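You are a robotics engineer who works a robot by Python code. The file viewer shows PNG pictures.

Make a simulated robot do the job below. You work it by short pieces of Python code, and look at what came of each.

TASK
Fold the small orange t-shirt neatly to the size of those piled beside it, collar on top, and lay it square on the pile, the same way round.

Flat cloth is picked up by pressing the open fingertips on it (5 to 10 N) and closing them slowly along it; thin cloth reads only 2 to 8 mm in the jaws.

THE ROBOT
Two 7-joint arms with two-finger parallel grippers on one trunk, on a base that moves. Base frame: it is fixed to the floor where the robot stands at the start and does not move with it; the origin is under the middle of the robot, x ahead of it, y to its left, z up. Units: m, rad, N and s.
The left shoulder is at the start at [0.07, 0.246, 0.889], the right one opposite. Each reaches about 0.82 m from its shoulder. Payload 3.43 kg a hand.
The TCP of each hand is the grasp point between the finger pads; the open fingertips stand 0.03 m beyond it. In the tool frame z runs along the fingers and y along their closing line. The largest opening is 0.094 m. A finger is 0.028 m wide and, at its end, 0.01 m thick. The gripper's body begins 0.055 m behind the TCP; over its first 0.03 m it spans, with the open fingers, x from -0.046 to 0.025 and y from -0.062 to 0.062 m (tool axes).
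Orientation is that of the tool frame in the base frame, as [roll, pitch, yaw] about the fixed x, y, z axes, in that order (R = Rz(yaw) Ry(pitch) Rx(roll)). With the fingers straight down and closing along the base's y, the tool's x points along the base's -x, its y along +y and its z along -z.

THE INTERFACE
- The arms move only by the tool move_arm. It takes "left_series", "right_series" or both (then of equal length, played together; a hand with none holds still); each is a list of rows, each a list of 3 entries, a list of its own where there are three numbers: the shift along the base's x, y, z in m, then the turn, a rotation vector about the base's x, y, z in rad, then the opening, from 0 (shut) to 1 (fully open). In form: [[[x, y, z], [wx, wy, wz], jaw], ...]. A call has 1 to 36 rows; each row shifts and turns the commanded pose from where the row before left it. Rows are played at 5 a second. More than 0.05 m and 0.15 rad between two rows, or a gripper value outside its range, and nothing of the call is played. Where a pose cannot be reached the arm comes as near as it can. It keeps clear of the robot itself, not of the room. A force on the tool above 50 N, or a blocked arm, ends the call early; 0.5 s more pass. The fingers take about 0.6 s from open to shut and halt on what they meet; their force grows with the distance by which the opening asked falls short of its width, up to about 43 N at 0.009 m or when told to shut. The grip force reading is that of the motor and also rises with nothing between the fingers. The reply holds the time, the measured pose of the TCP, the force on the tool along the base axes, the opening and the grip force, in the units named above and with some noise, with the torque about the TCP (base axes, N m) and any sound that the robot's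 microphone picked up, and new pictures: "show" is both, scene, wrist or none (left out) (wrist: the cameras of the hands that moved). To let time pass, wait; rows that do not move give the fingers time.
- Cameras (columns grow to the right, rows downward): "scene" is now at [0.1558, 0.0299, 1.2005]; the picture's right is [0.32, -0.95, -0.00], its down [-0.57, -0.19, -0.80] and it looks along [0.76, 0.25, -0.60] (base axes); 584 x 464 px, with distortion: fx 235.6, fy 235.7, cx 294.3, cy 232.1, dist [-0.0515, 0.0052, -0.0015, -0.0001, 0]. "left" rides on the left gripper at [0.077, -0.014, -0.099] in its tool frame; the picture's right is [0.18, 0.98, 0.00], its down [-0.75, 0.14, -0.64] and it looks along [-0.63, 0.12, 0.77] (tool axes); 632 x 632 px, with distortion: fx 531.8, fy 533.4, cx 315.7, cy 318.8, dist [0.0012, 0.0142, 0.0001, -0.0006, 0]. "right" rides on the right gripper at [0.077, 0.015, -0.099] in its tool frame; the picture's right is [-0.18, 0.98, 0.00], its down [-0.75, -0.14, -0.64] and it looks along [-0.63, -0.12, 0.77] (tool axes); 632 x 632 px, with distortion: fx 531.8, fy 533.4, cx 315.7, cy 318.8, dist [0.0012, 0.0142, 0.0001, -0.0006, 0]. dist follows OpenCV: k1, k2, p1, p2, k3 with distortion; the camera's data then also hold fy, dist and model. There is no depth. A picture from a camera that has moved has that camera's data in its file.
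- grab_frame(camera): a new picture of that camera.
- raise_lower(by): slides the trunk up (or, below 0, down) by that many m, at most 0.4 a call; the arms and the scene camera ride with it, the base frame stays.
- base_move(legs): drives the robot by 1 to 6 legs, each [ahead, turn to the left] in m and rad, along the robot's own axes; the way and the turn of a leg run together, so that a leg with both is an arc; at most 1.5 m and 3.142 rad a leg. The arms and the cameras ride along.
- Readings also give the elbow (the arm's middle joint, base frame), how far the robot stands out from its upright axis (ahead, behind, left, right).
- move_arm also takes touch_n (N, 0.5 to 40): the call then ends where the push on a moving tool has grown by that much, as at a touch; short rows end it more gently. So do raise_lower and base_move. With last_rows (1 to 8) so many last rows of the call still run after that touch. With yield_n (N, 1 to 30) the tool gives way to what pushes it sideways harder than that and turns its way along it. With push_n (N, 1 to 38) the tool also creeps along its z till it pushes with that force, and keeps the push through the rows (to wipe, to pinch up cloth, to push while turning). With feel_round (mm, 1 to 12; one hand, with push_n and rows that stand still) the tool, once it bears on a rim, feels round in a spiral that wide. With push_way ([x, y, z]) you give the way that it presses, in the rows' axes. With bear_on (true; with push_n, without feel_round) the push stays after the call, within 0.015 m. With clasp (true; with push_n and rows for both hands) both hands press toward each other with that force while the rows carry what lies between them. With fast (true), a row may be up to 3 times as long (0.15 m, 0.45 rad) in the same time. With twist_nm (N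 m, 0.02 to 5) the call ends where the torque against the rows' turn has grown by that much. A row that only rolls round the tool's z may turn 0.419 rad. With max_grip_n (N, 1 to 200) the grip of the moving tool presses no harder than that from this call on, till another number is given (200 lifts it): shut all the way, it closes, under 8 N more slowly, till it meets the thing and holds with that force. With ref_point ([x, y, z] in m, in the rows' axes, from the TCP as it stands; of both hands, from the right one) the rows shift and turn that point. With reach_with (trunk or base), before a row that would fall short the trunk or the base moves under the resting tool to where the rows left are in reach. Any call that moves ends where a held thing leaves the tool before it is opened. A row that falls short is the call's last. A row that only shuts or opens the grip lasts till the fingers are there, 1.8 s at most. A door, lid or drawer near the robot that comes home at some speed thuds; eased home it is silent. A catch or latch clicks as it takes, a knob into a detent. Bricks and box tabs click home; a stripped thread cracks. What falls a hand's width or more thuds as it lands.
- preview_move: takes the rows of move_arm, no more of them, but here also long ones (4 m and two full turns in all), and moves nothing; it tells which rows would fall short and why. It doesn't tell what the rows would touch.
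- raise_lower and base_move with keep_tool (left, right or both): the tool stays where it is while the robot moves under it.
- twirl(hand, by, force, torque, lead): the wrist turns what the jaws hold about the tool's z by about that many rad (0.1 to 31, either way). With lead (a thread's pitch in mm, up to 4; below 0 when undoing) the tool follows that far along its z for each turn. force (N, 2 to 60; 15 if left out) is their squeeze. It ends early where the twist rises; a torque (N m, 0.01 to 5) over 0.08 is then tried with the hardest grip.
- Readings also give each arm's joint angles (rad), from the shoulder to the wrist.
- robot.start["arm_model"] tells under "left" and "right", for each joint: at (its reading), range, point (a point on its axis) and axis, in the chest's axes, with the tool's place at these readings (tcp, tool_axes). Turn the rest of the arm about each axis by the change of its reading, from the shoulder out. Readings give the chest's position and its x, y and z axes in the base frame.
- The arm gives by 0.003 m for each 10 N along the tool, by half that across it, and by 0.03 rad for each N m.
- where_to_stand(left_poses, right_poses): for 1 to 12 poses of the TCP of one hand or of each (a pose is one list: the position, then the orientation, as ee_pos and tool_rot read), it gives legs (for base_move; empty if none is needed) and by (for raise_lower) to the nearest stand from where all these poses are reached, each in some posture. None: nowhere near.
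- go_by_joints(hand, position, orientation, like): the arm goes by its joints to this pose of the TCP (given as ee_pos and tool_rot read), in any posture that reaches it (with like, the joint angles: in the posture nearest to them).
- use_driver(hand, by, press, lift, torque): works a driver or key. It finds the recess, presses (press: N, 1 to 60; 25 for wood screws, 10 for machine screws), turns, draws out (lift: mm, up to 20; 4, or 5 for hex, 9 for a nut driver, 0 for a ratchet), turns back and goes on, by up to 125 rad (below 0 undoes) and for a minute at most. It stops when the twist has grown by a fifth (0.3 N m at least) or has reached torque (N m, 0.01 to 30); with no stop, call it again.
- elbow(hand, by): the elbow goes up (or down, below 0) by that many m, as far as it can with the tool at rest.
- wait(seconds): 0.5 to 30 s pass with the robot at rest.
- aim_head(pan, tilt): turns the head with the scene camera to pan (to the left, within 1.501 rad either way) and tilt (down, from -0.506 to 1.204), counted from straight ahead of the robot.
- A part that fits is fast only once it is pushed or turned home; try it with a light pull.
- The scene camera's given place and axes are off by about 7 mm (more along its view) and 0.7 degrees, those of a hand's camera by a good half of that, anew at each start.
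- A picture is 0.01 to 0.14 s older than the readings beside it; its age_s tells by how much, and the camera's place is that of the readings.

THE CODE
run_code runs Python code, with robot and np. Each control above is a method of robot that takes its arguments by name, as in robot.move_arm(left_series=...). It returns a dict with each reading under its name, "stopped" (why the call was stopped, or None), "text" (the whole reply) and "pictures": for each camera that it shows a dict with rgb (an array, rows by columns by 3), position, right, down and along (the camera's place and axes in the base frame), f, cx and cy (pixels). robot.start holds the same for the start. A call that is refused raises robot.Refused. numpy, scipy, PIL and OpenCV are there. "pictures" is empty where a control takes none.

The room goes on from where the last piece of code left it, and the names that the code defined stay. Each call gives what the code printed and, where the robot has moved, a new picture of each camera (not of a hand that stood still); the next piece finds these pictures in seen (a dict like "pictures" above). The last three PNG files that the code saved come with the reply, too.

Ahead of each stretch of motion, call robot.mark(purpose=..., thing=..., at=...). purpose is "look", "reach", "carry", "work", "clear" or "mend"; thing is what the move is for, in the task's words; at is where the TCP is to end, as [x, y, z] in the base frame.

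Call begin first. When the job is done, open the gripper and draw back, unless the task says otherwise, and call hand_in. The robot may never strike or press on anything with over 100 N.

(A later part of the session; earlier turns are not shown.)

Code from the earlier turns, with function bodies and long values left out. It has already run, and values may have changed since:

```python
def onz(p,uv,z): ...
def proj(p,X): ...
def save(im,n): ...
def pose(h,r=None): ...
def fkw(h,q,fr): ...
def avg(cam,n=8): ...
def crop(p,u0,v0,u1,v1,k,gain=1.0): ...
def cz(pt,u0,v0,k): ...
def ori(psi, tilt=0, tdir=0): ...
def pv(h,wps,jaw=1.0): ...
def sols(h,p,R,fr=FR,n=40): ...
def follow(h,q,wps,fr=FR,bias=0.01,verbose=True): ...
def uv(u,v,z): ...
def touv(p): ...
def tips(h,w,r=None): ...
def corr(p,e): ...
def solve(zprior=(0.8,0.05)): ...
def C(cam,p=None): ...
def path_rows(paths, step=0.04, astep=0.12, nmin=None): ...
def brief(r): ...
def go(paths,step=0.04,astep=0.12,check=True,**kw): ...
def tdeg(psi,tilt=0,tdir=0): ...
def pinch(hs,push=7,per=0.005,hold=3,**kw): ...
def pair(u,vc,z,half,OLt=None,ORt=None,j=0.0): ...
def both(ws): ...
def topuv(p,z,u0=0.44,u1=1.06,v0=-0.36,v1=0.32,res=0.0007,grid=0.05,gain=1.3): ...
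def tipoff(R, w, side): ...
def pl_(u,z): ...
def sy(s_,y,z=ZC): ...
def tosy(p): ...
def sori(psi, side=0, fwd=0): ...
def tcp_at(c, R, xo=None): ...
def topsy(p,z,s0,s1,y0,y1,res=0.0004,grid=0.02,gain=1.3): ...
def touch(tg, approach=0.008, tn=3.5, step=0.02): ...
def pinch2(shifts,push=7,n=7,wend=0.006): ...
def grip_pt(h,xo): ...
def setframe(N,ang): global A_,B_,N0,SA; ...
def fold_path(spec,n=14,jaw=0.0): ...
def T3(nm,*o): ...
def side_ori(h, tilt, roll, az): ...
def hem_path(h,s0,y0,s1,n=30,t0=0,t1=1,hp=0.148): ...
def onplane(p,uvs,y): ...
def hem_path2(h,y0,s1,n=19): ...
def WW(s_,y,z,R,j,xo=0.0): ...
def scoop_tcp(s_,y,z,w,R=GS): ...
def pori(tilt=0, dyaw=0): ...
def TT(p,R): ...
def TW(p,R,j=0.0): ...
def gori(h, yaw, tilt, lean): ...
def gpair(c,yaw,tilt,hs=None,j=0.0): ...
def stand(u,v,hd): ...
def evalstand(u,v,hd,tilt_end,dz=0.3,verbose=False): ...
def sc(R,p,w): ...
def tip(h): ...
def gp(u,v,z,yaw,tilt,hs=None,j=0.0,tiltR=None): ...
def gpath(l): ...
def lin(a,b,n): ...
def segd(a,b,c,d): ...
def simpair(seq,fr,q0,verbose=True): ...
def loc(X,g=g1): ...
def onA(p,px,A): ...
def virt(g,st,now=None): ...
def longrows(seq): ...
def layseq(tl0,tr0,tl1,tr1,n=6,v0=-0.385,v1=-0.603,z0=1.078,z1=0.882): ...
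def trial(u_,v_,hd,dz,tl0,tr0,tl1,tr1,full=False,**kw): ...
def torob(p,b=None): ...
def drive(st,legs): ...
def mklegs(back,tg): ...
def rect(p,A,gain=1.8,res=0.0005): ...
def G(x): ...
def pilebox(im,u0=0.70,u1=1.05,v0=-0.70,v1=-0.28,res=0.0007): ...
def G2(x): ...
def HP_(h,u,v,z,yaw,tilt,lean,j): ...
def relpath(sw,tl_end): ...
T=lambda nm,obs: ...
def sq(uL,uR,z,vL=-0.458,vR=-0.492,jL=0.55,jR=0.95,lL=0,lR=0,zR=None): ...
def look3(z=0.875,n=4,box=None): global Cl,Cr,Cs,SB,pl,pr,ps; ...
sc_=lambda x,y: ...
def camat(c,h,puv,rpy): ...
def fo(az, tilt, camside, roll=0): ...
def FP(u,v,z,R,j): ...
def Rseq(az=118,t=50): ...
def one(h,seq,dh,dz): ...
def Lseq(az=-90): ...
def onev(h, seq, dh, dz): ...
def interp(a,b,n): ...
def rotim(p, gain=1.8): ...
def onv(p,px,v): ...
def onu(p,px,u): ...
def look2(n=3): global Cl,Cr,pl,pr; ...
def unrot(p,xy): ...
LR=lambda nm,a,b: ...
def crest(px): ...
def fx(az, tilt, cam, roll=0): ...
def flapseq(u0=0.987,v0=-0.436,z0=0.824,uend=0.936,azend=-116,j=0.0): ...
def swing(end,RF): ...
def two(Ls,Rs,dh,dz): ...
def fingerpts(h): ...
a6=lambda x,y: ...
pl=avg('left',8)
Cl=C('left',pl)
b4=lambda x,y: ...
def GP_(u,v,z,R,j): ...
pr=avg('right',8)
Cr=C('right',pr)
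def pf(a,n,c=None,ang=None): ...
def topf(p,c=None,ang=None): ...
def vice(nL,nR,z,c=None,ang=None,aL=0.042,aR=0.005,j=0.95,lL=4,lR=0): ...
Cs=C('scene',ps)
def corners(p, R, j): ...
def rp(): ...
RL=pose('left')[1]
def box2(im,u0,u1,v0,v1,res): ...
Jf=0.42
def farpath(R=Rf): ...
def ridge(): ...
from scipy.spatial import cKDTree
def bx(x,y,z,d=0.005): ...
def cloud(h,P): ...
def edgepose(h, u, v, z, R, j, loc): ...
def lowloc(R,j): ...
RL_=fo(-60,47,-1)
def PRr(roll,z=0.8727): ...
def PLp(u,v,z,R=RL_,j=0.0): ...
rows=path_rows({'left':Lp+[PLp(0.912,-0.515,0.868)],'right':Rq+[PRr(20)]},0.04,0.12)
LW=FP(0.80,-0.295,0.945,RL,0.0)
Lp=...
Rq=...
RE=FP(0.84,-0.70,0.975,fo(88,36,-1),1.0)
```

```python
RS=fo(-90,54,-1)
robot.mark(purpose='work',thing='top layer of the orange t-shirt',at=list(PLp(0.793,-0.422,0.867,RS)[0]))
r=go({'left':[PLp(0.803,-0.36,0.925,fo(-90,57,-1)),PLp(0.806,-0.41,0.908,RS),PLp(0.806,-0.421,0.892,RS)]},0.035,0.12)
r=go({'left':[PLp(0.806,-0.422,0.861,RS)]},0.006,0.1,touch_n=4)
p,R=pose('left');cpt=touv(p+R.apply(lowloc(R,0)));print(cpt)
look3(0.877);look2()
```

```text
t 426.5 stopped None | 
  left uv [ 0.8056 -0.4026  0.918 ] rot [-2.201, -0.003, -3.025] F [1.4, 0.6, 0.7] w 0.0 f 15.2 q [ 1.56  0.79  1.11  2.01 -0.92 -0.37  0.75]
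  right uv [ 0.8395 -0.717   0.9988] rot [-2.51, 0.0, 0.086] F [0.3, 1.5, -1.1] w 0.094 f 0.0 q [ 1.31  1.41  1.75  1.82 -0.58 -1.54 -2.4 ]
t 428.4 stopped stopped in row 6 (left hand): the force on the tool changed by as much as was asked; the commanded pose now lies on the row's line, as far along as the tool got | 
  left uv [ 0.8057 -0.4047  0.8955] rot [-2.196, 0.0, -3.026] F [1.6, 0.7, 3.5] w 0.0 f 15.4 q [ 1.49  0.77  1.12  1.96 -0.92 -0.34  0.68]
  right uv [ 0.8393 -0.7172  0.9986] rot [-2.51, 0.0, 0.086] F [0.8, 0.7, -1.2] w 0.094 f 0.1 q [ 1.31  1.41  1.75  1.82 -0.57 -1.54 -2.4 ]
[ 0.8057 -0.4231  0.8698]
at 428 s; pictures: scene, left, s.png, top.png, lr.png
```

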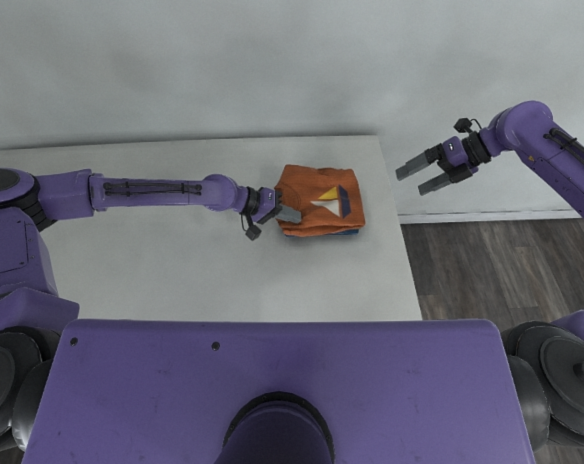

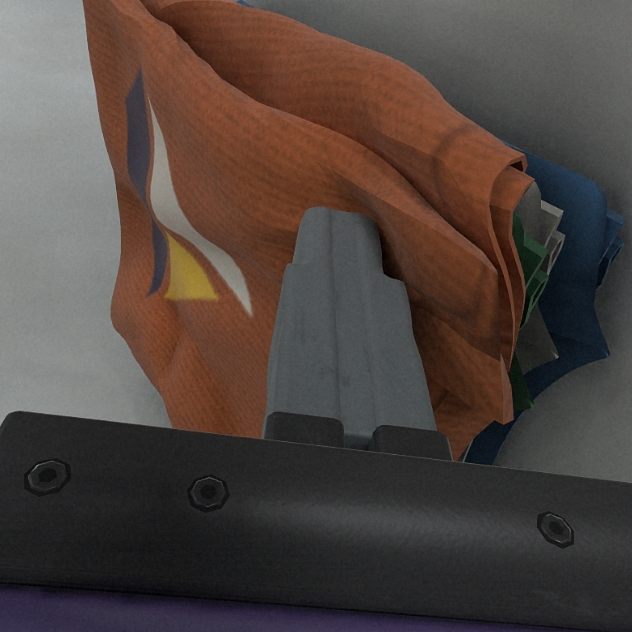

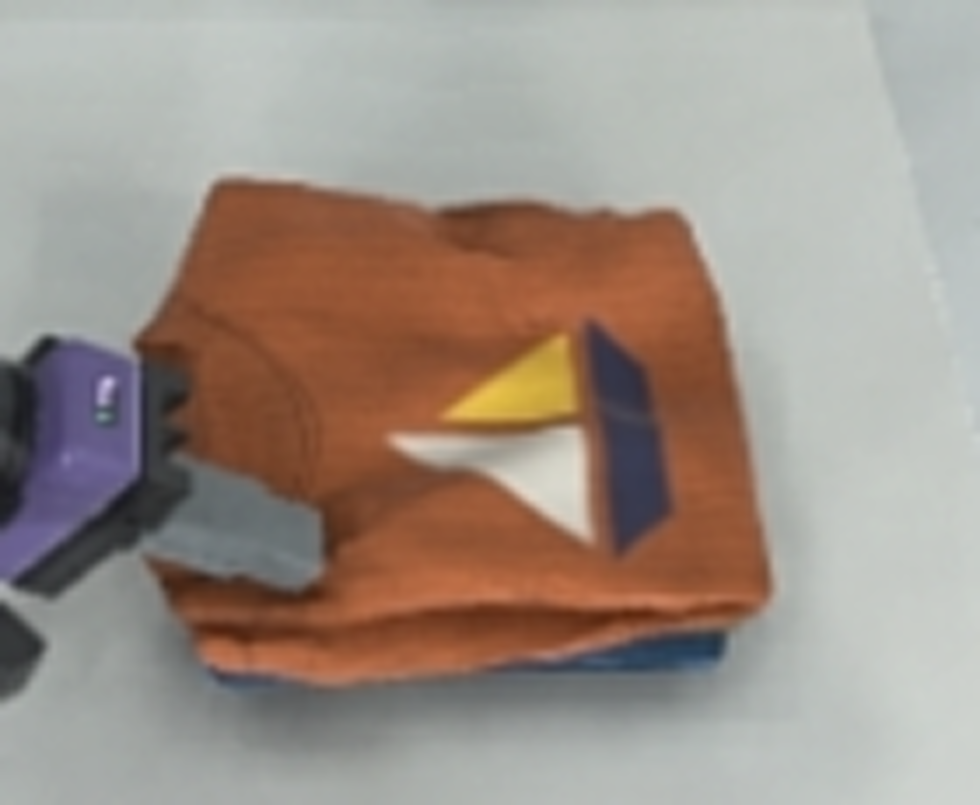

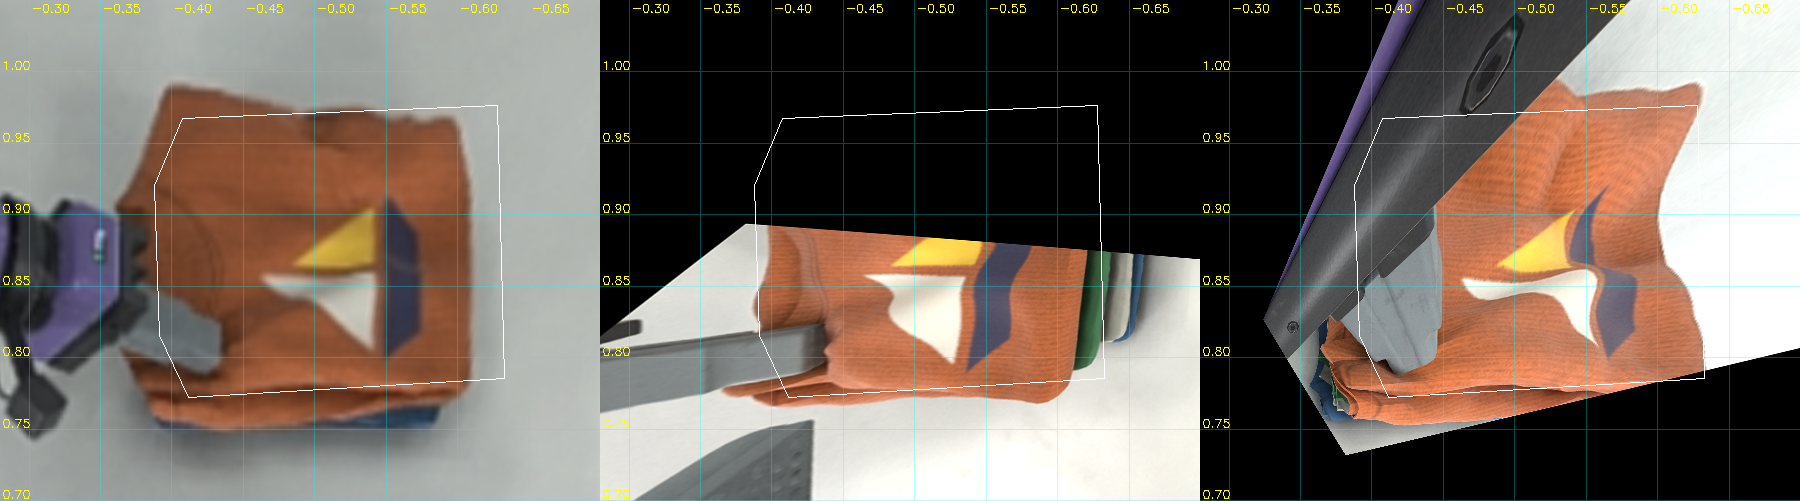

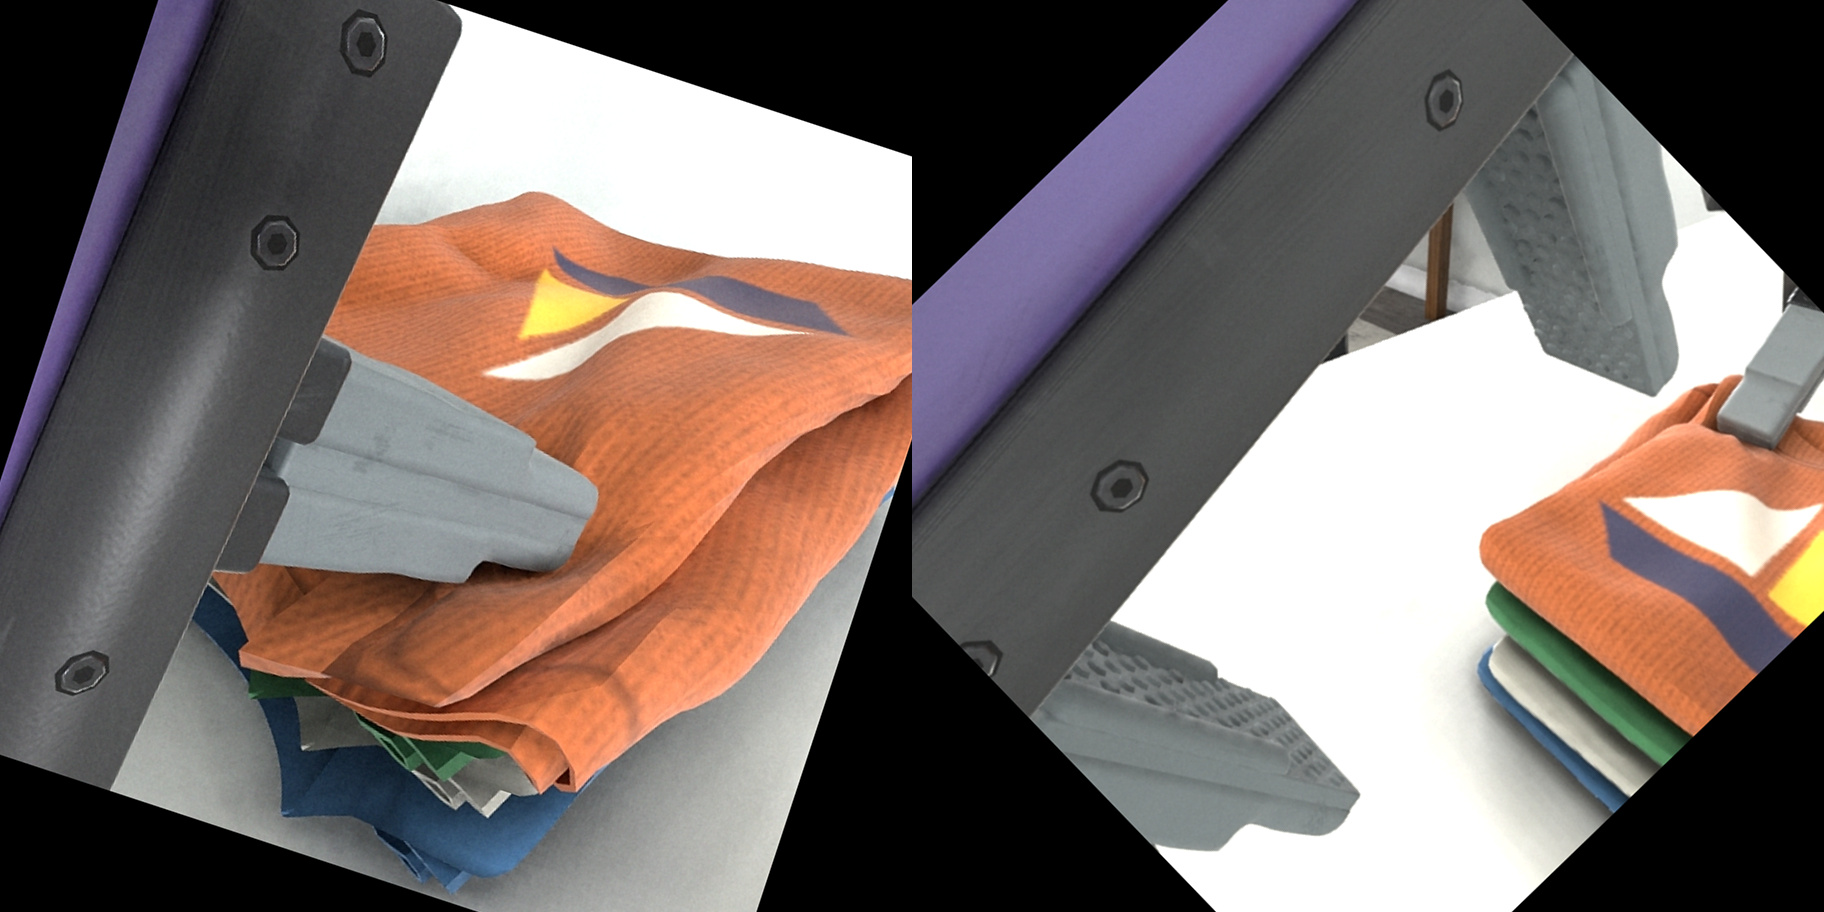

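```python
r=go({'left':[PLp(0.796,-0.4228,0.8693,RS)]},0.003,0.1)
look3(0.877);look2()
```

```text
t 429.5 stopped None | 
  left uv [ 0.7981 -0.4039  0.8957] rot [-2.201, 0.005, -3.021] F [3.9, 0.5, 3.7] w 0.0 f 15.8 q [ 1.53  0.77  1.07  2.   -0.95 -0.3   0.71]
  right uv [ 0.8394 -0.7173  0.9986] rot [-2.51, 0.0, 0.086] F [0.8, 0.9, -1.3] w 0.094 f 0.0 q [ 1.31  1.41  1.75  1.82 -0.57 -1.54 -2.4 ]
at 430 s; pictures: scene, left, s.png, top.png, lr.png
```

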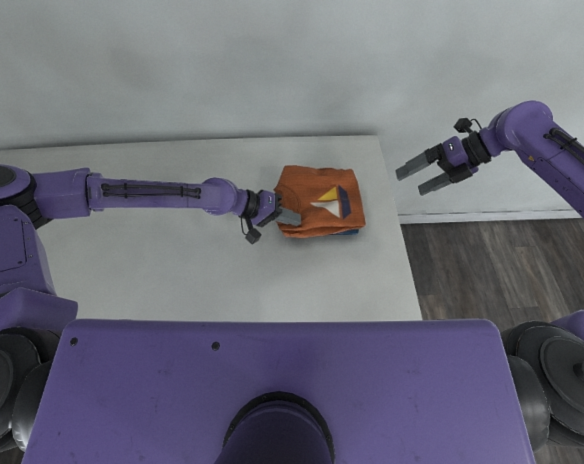

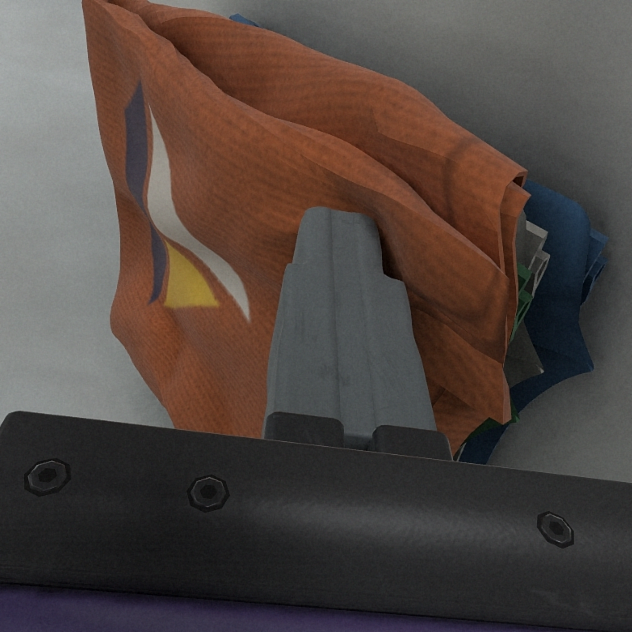

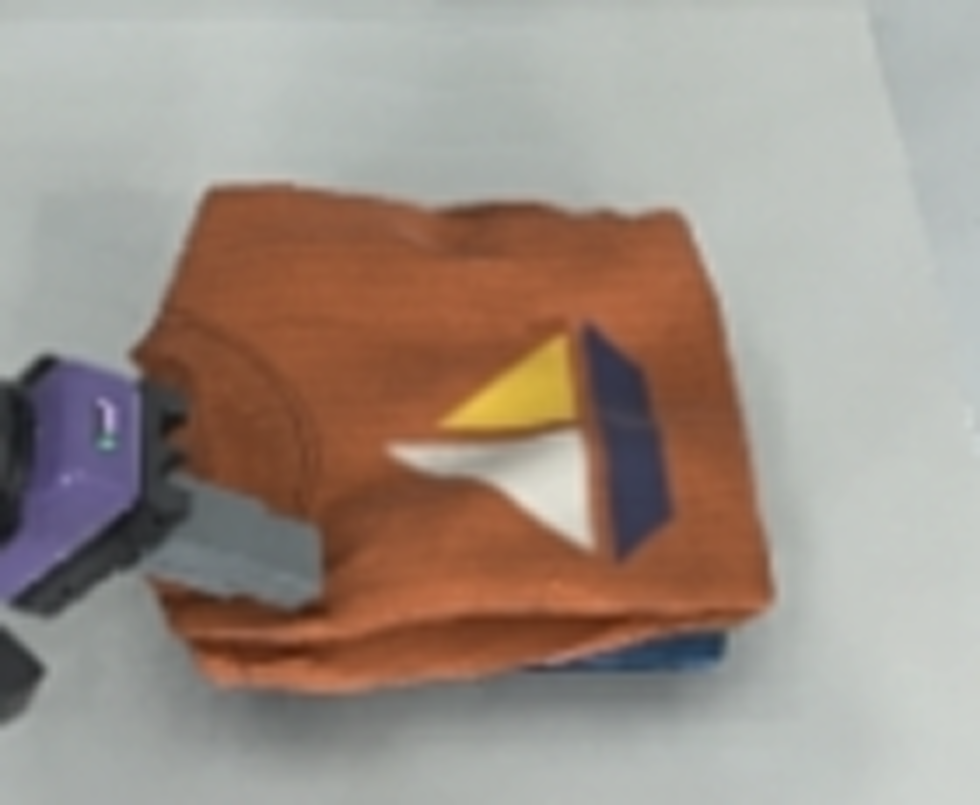

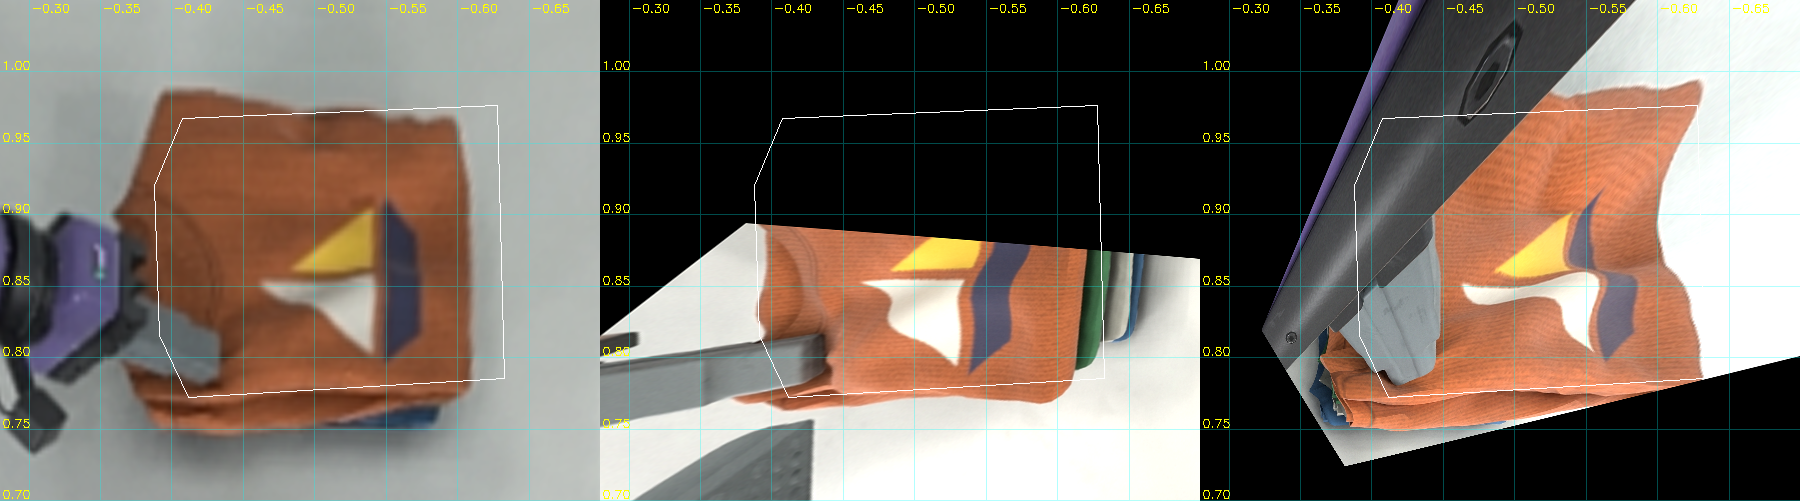

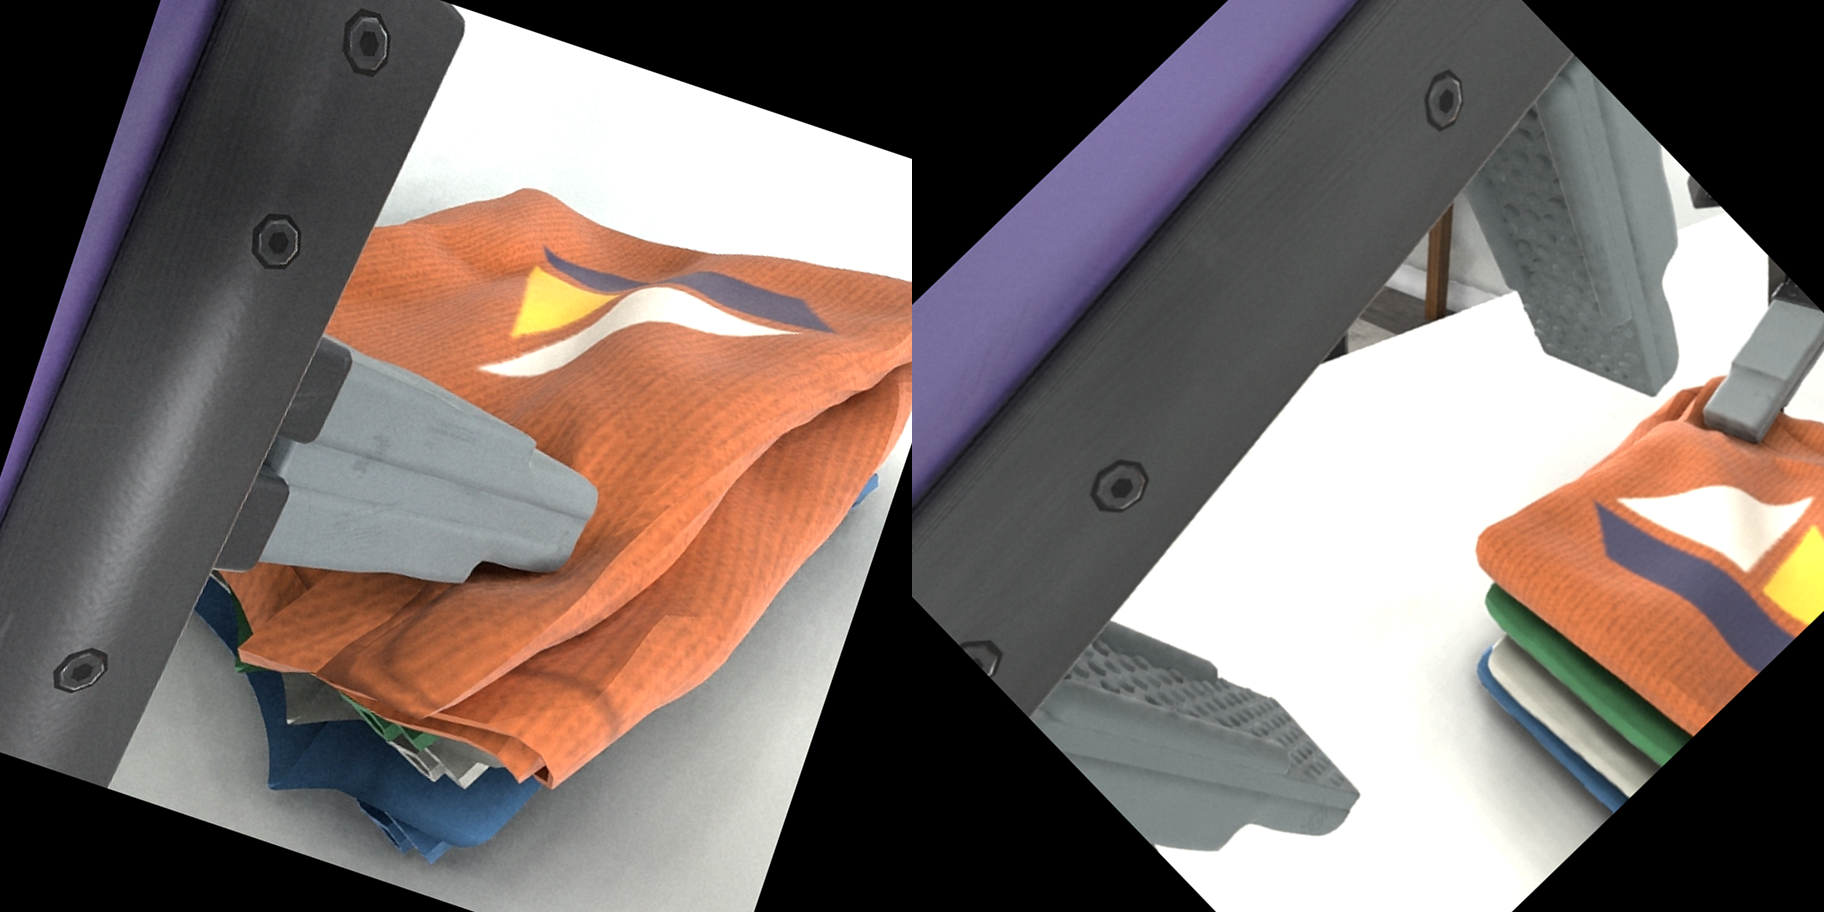

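```python
robot.mark(purpose='mend',thing='near edge of the orange t-shirt',at=list(PLp(0.823,-0.4235,0.8693,RS)[0]))
r=go({'left':[PLp(0.823,-0.4235,0.8692,RS)]},0.004,0.1)
look3(0.877);look2()
```

```text
t 431.6 stopped None | 
  left uv [ 0.8206 -0.4052  0.8947] rot [-2.199, -0.002, -3.03] F [0.2, 0.4, 3.0] w 0.0 f 15.9 q [ 1.46  0.76  1.16  1.91 -0.86 -0.4   0.64]
  right uv [ 0.8391 -0.7172  0.9989] rot [-2.51, 0.0, 0.086] F [0.7, 1.2, -1.0] w 0.094 f 0.0 q [ 1.31  1.41  1.75  1.82 -0.58 -1.54 -2.4 ]
at 432 s; pictures: scene, left, s.png, top.png, lr.png
```

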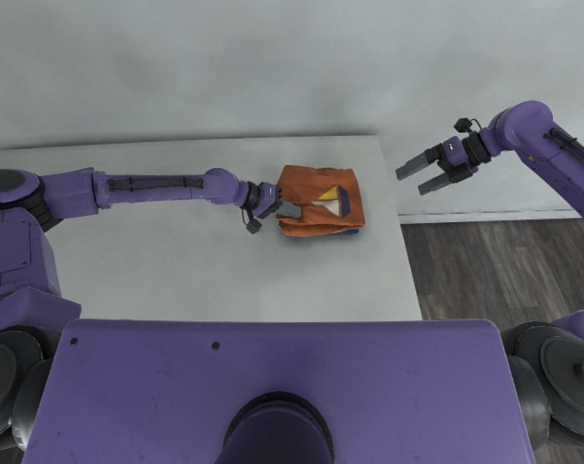

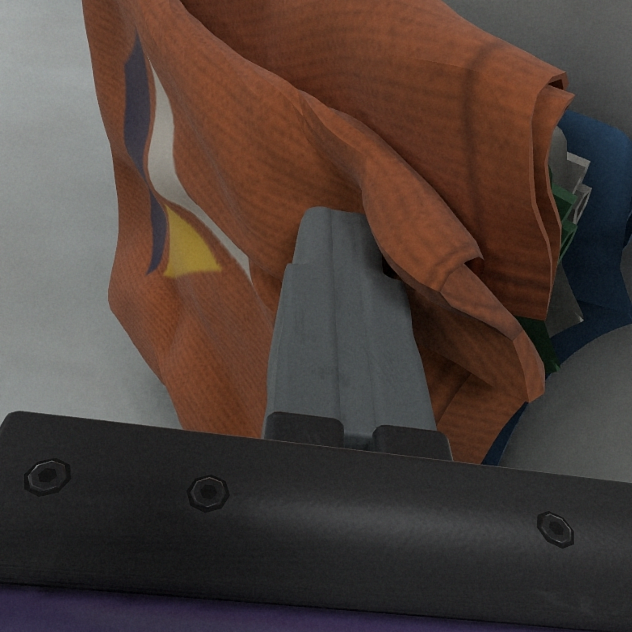

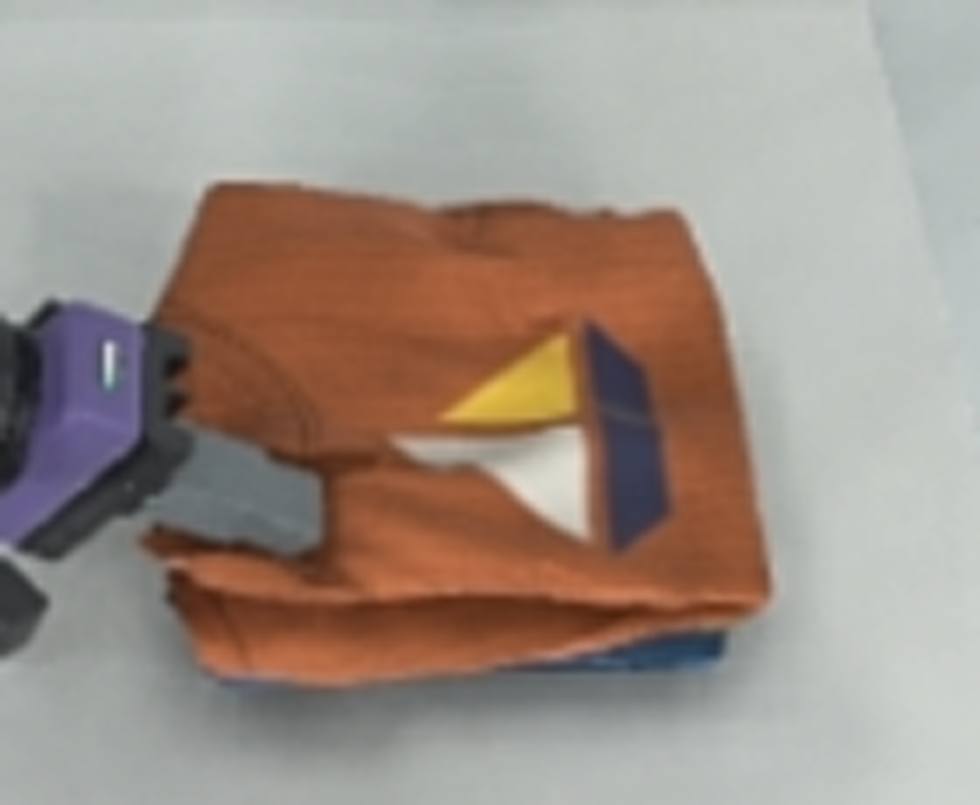

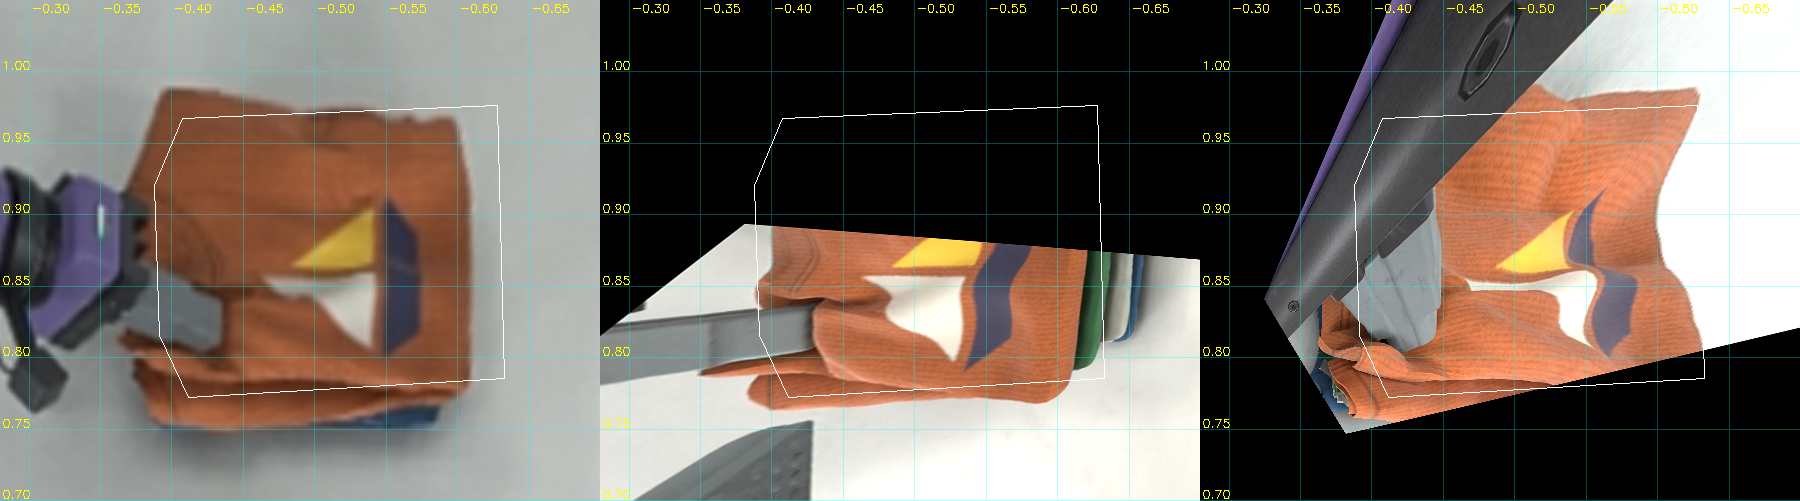

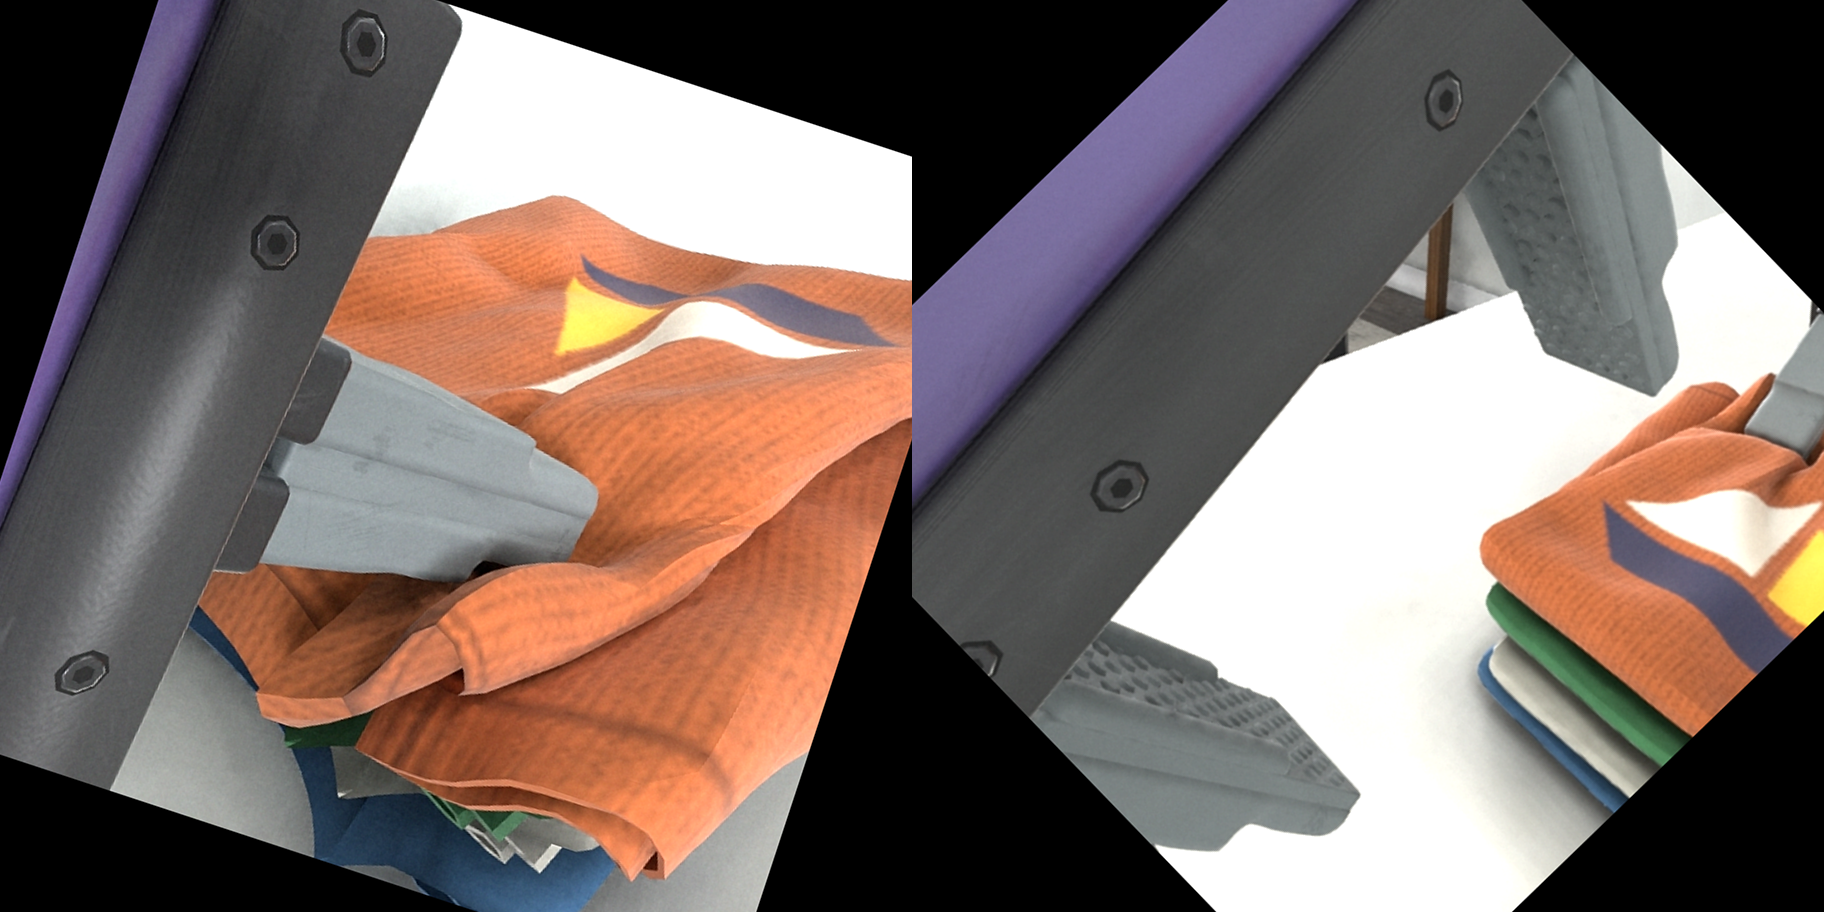

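```python
def curve3(Ca,pts,Cb,poly,z0=0.85,z1=0.91):
    poly=np.array(poly,float);P=np.vstack([np.linspace(a,b,40) for a,b in zip(poly[:-1],poly[1:])]);out=[]
    for px in pts:
        zs=np.arange(z0,z1,0.0005);X=np.array([onz(Ca,[np.array(px,float)],z)[0] for z in zs]);q=np.array([proj(Cb,x)[0] for x in X])
        d=np.linalg.norm(q[:,None]-P[None],axis=2).min(1);i=d.argmin();out.append((touv(X[i]).round(3).tolist(),round(float(d[i]),2)))
    return out
edge_s=[sc_(*p) for p in[(185,572),(215,586),(300,603),(360,600),(450,592),(520,592),(600,598),(680,606)]]
for o in curve3(Cl,[(190,32),(230,55),(270,75),(300,92),(350,120),(400,155),(450,215),(481,257)],Cs,edge_s):print(o)
T('hem corner',[(Cl,(566,73)),(Cs,sc_(205,668))])
T('flap corner',[(Cl,(548,318)),(Cs,sc_(168,592))])
T('near neck',[(Cl,(543,398)),(Cs,sc_(140,543))])
save(crop(pl,232,0,632,460,3,2.0),'l.png')
```

```text
([0.778, -0.481, 0.896], 0.92)
([0.784, -0.483, 0.882], 0.74)
([0.791, -0.486, 0.866], 0.27)
([0.77, -0.414, 0.908], 0.05)
([0.777, -0.417, 0.893], 0.05)
([0.785, -0.416, 0.876], 0.04)
([0.789, -0.396, 0.879], 0.02)
([0.794, -0.387, 0.876], 0.04)
hem corner (array([ 0.758, -0.388,  0.873]), [array([ 2.3, -1.9]), array([ 0.1, -0.1])])
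flap corner (array([ 0.799, -0.373,  0.865]), [array([  8.2, -18.2]), array([-0.4, -1.4])])
near neck (array([ 0.814, -0.363,  0.872]), [array([ 0.5, -5.4]), array([-0.2, -0.3])])
at 432 s; pictures: l.png
```

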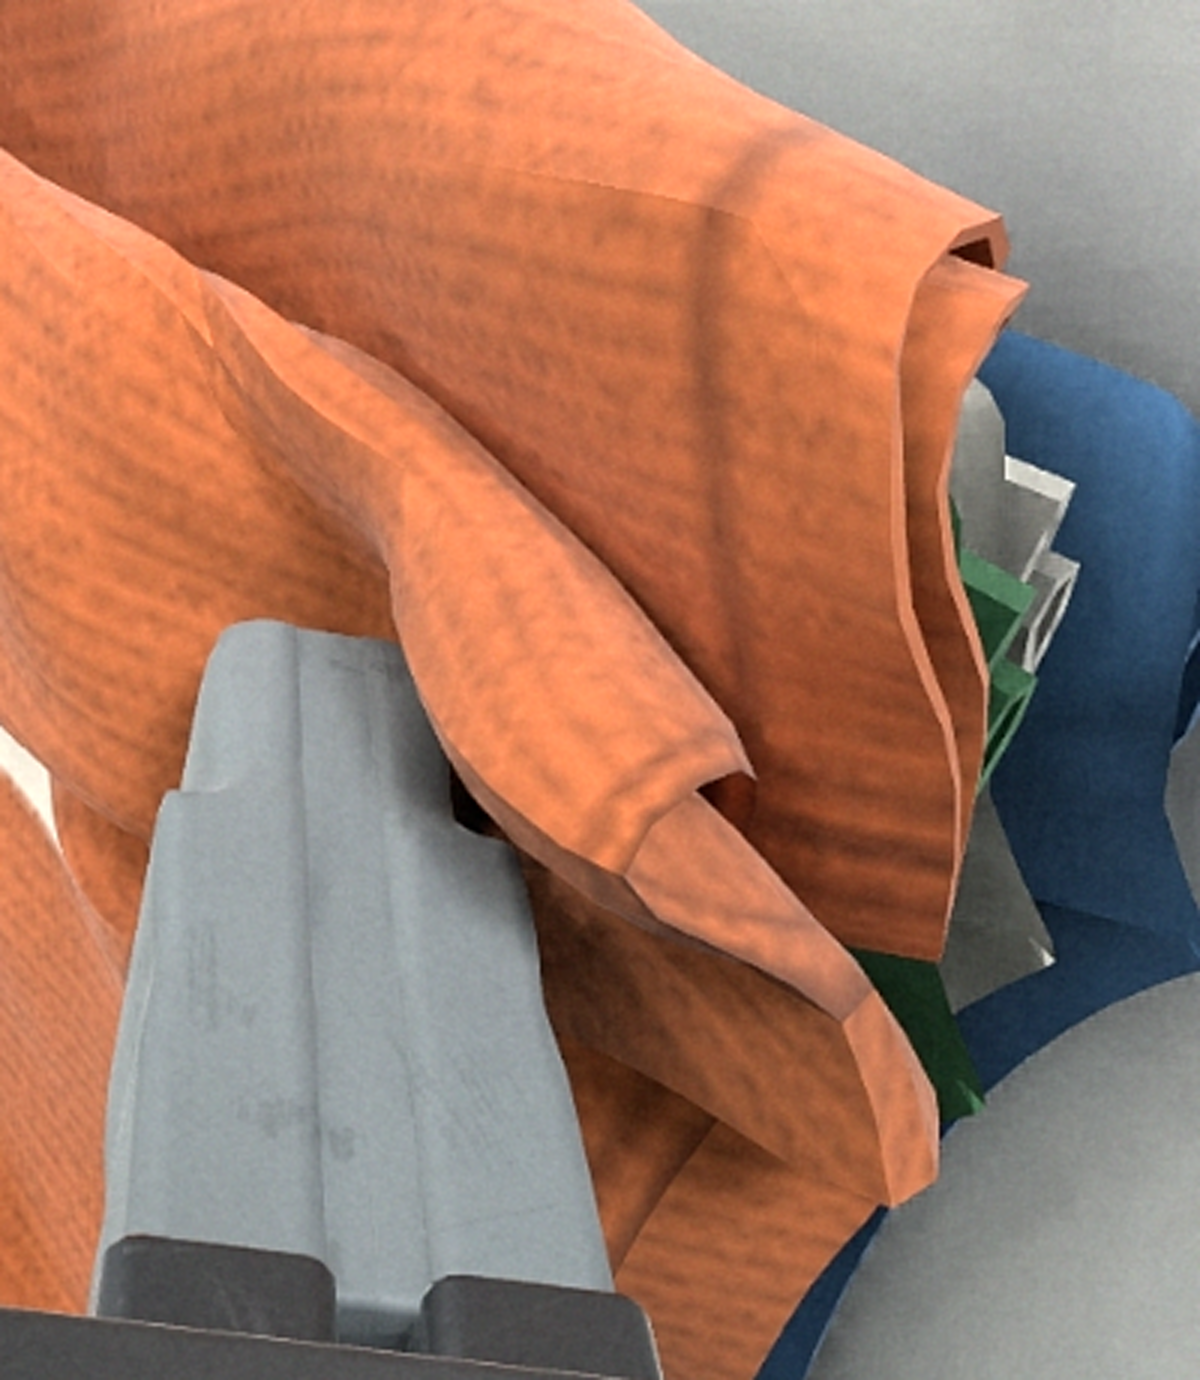

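```python
def PRl(u,v,z,R,j): return edgepose('right',u,v,z,R,j,lowloc(R,j))
PLnow=(*pose('left'),0.0);tl=cKDTree(np.vstack(cloud('left',PLnow)))
for az,tilt in((35,64),(42,66),(50,66),(58,66)):
    RG=fo(az,tilt,-1);a=np.radians(az)
    path=[FP(0.78,-0.66,0.965,fo((88*2+az)/3,46,-1),0.7),FP(0.745,-0.58,0.94,fo((88+2*az)/3,56,-1),0.45),PRl(0.745,-0.50,0.892,RG,0.3),PRl(0.768,-0.48,0.873,RG,0.3),PRl(0.797,-0.462,0.867,RG,0.3),PRl(0.815,-0.462,0.91,RG,0.3)]
    rows=path_rows({'right':path},0.04,0.12)
    b,f_=cloud('right',path[4]);ins=b[(b[:,0]>0.757)&(b[:,1]>-0.615)]
    print(az,tilt,len(rows['right_series']),'gap %.3f %.3f'%(tl.query(b)[0].min(),tl.query(f_)[0].min()),'lowest over shirt',ins[ins[:,2].argmin()].round(3),robot.preview_move(**rows)['text'][:260])
```

```text
35 64 13 gap 0.080 0.016 lowest over shirt [ 0.757 -0.593  0.909] right hand would fall short: row 6, 7, 8, 9 (row 6: joint 4 at its end (1 is at the shoulder); short by 0.017 m and 0.052 rad; another posture of the arm reaches the last pose; with reach_with the robot looks for a place from which the rows are in reach)
42 66 13 gap 0.088 0.017 lowest over shirt [ 0.776 -0.602  0.905] right hand would fall short: row 7, 8, 9 (row 7: joint 4 at its end (1 is at the shoulder); short by 0.032 m and 0.105 rad; another posture of the arm reaches the last pose; with reach_with the robot looks for a place from which the rows are in reach)
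50 66 13 gap 0.092 0.018 lowest over shirt [ 0.757 -0.548  0.87 ] right hand would fall short: row 9 (row 9: joint 4 at its end (1 is at the shoulder); short by 0.031 m and 0.087 rad; another posture of the arm reaches the last pose; with reach_with the robot looks for a place from which the rows are in reach)
58 66 13 gap 0.096 0.019 lowest over shirt [ 0.76  -0.549  0.865] every row is in reach
at 432 s; pictures: scene
```

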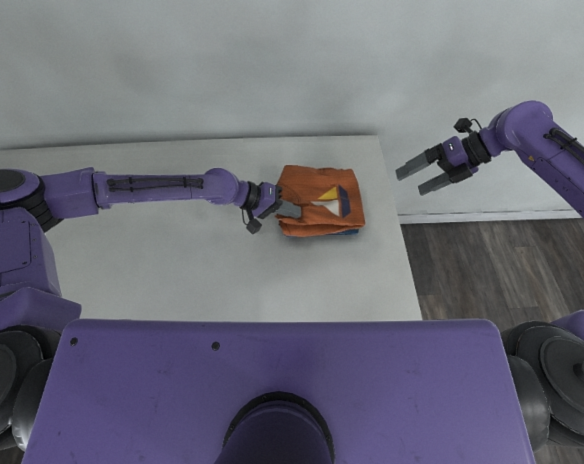

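```python
def rpath(az,tilt):
    RG=fo(az,tilt,-1)
    return RG,[FP(0.805,-0.62,0.965,fo(78,44,-1),0.75),FP(0.78,-0.53,0.945,fo((88+3*az)/4,55,-1),0.45),PRl(0.757,-0.472,0.897,RG,0.3),PRl(0.760,-0.468,0.880,RG,0.3),PRl(0.772,-0.466,0.871,RG,0.3),PRl(0.797,-0.463,0.8665,RG,0.3),PRl(0.815,-0.462,0.91,RG,0.3)]
for az,tilt in((44,65),(48,64),(52,64)):
    RG,path=rpath(az,tilt)
    rows=path_rows({'right':path},0.04,0.12)
    b,f_=cloud('right',path[5]);ins=b[(b[:,0]>0.76)&(b[:,1]>-0.615)]
    print(az,tilt,len(rows['right_series']),'gap %.3f %.3f'%(tl.query(b)[0].min(),tl.query(f_)[0].min()),'lowest over shirt',ins[ins[:,2].argmin()].round(3),robot.preview_move(**rows)['text'][:200])
```

```text
44 65 15 gap 0.088 0.017 lowest over shirt [ 0.763 -0.584  0.906] right hand would fall short: row 8, 9, 10 (row 8: joint 4 at its end (1 is at the shoulder); short by 0.009 m and 0.035 rad; another posture of the arm reaches the last pose; with reach_with the robot
48 64 14 gap 0.088 0.017 lowest over shirt [ 0.76  -0.541  0.891] every row is in reach
52 64 13 gap 0.090 0.017 lowest over shirt [ 0.76  -0.551  0.873] every row is in reach
at 432 s; pictures: scene
```

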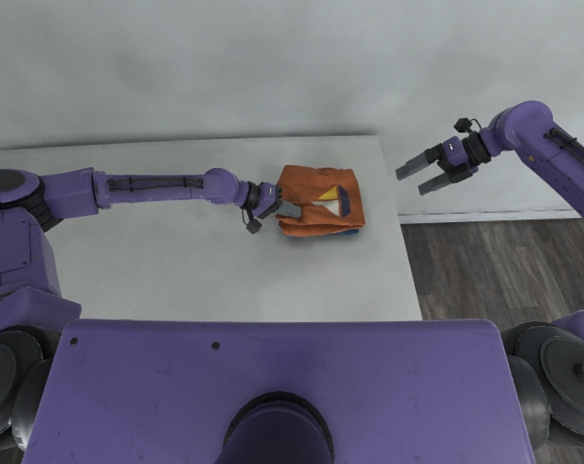

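```python
RG,path=rpath(49,64)
robot.mark(purpose='mend',thing='front near edge of the orange t-shirt',at=list(path[5][0]))
r=go({'right':path[:4]+[PRl(0.768,-0.466,0.872,RG,0.3)]},0.04,0.12)
look3(0.877);look2()
```

```text
t 435.2 stopped None | 
  left uv [ 0.8205 -0.4052  0.8946] rot [-2.199, -0.002, -3.028] F [0.6, 0.2, 3.0] w 0.0 f 15.9 q [ 1.46  0.76  1.16  1.91 -0.86 -0.39  0.64]
  right uv [ 0.7575 -0.4781  0.907 ] rot [-2.025, -0.002, -0.597] F [0.4, 1.2, -0.2] w 0.0298 f 0.1 q [ 0.1   1.13  2.26  2.42 -2.84 -0.48 -0.86]
at 435 s; pictures: scene, right, s.png, top.png, lr.png
```

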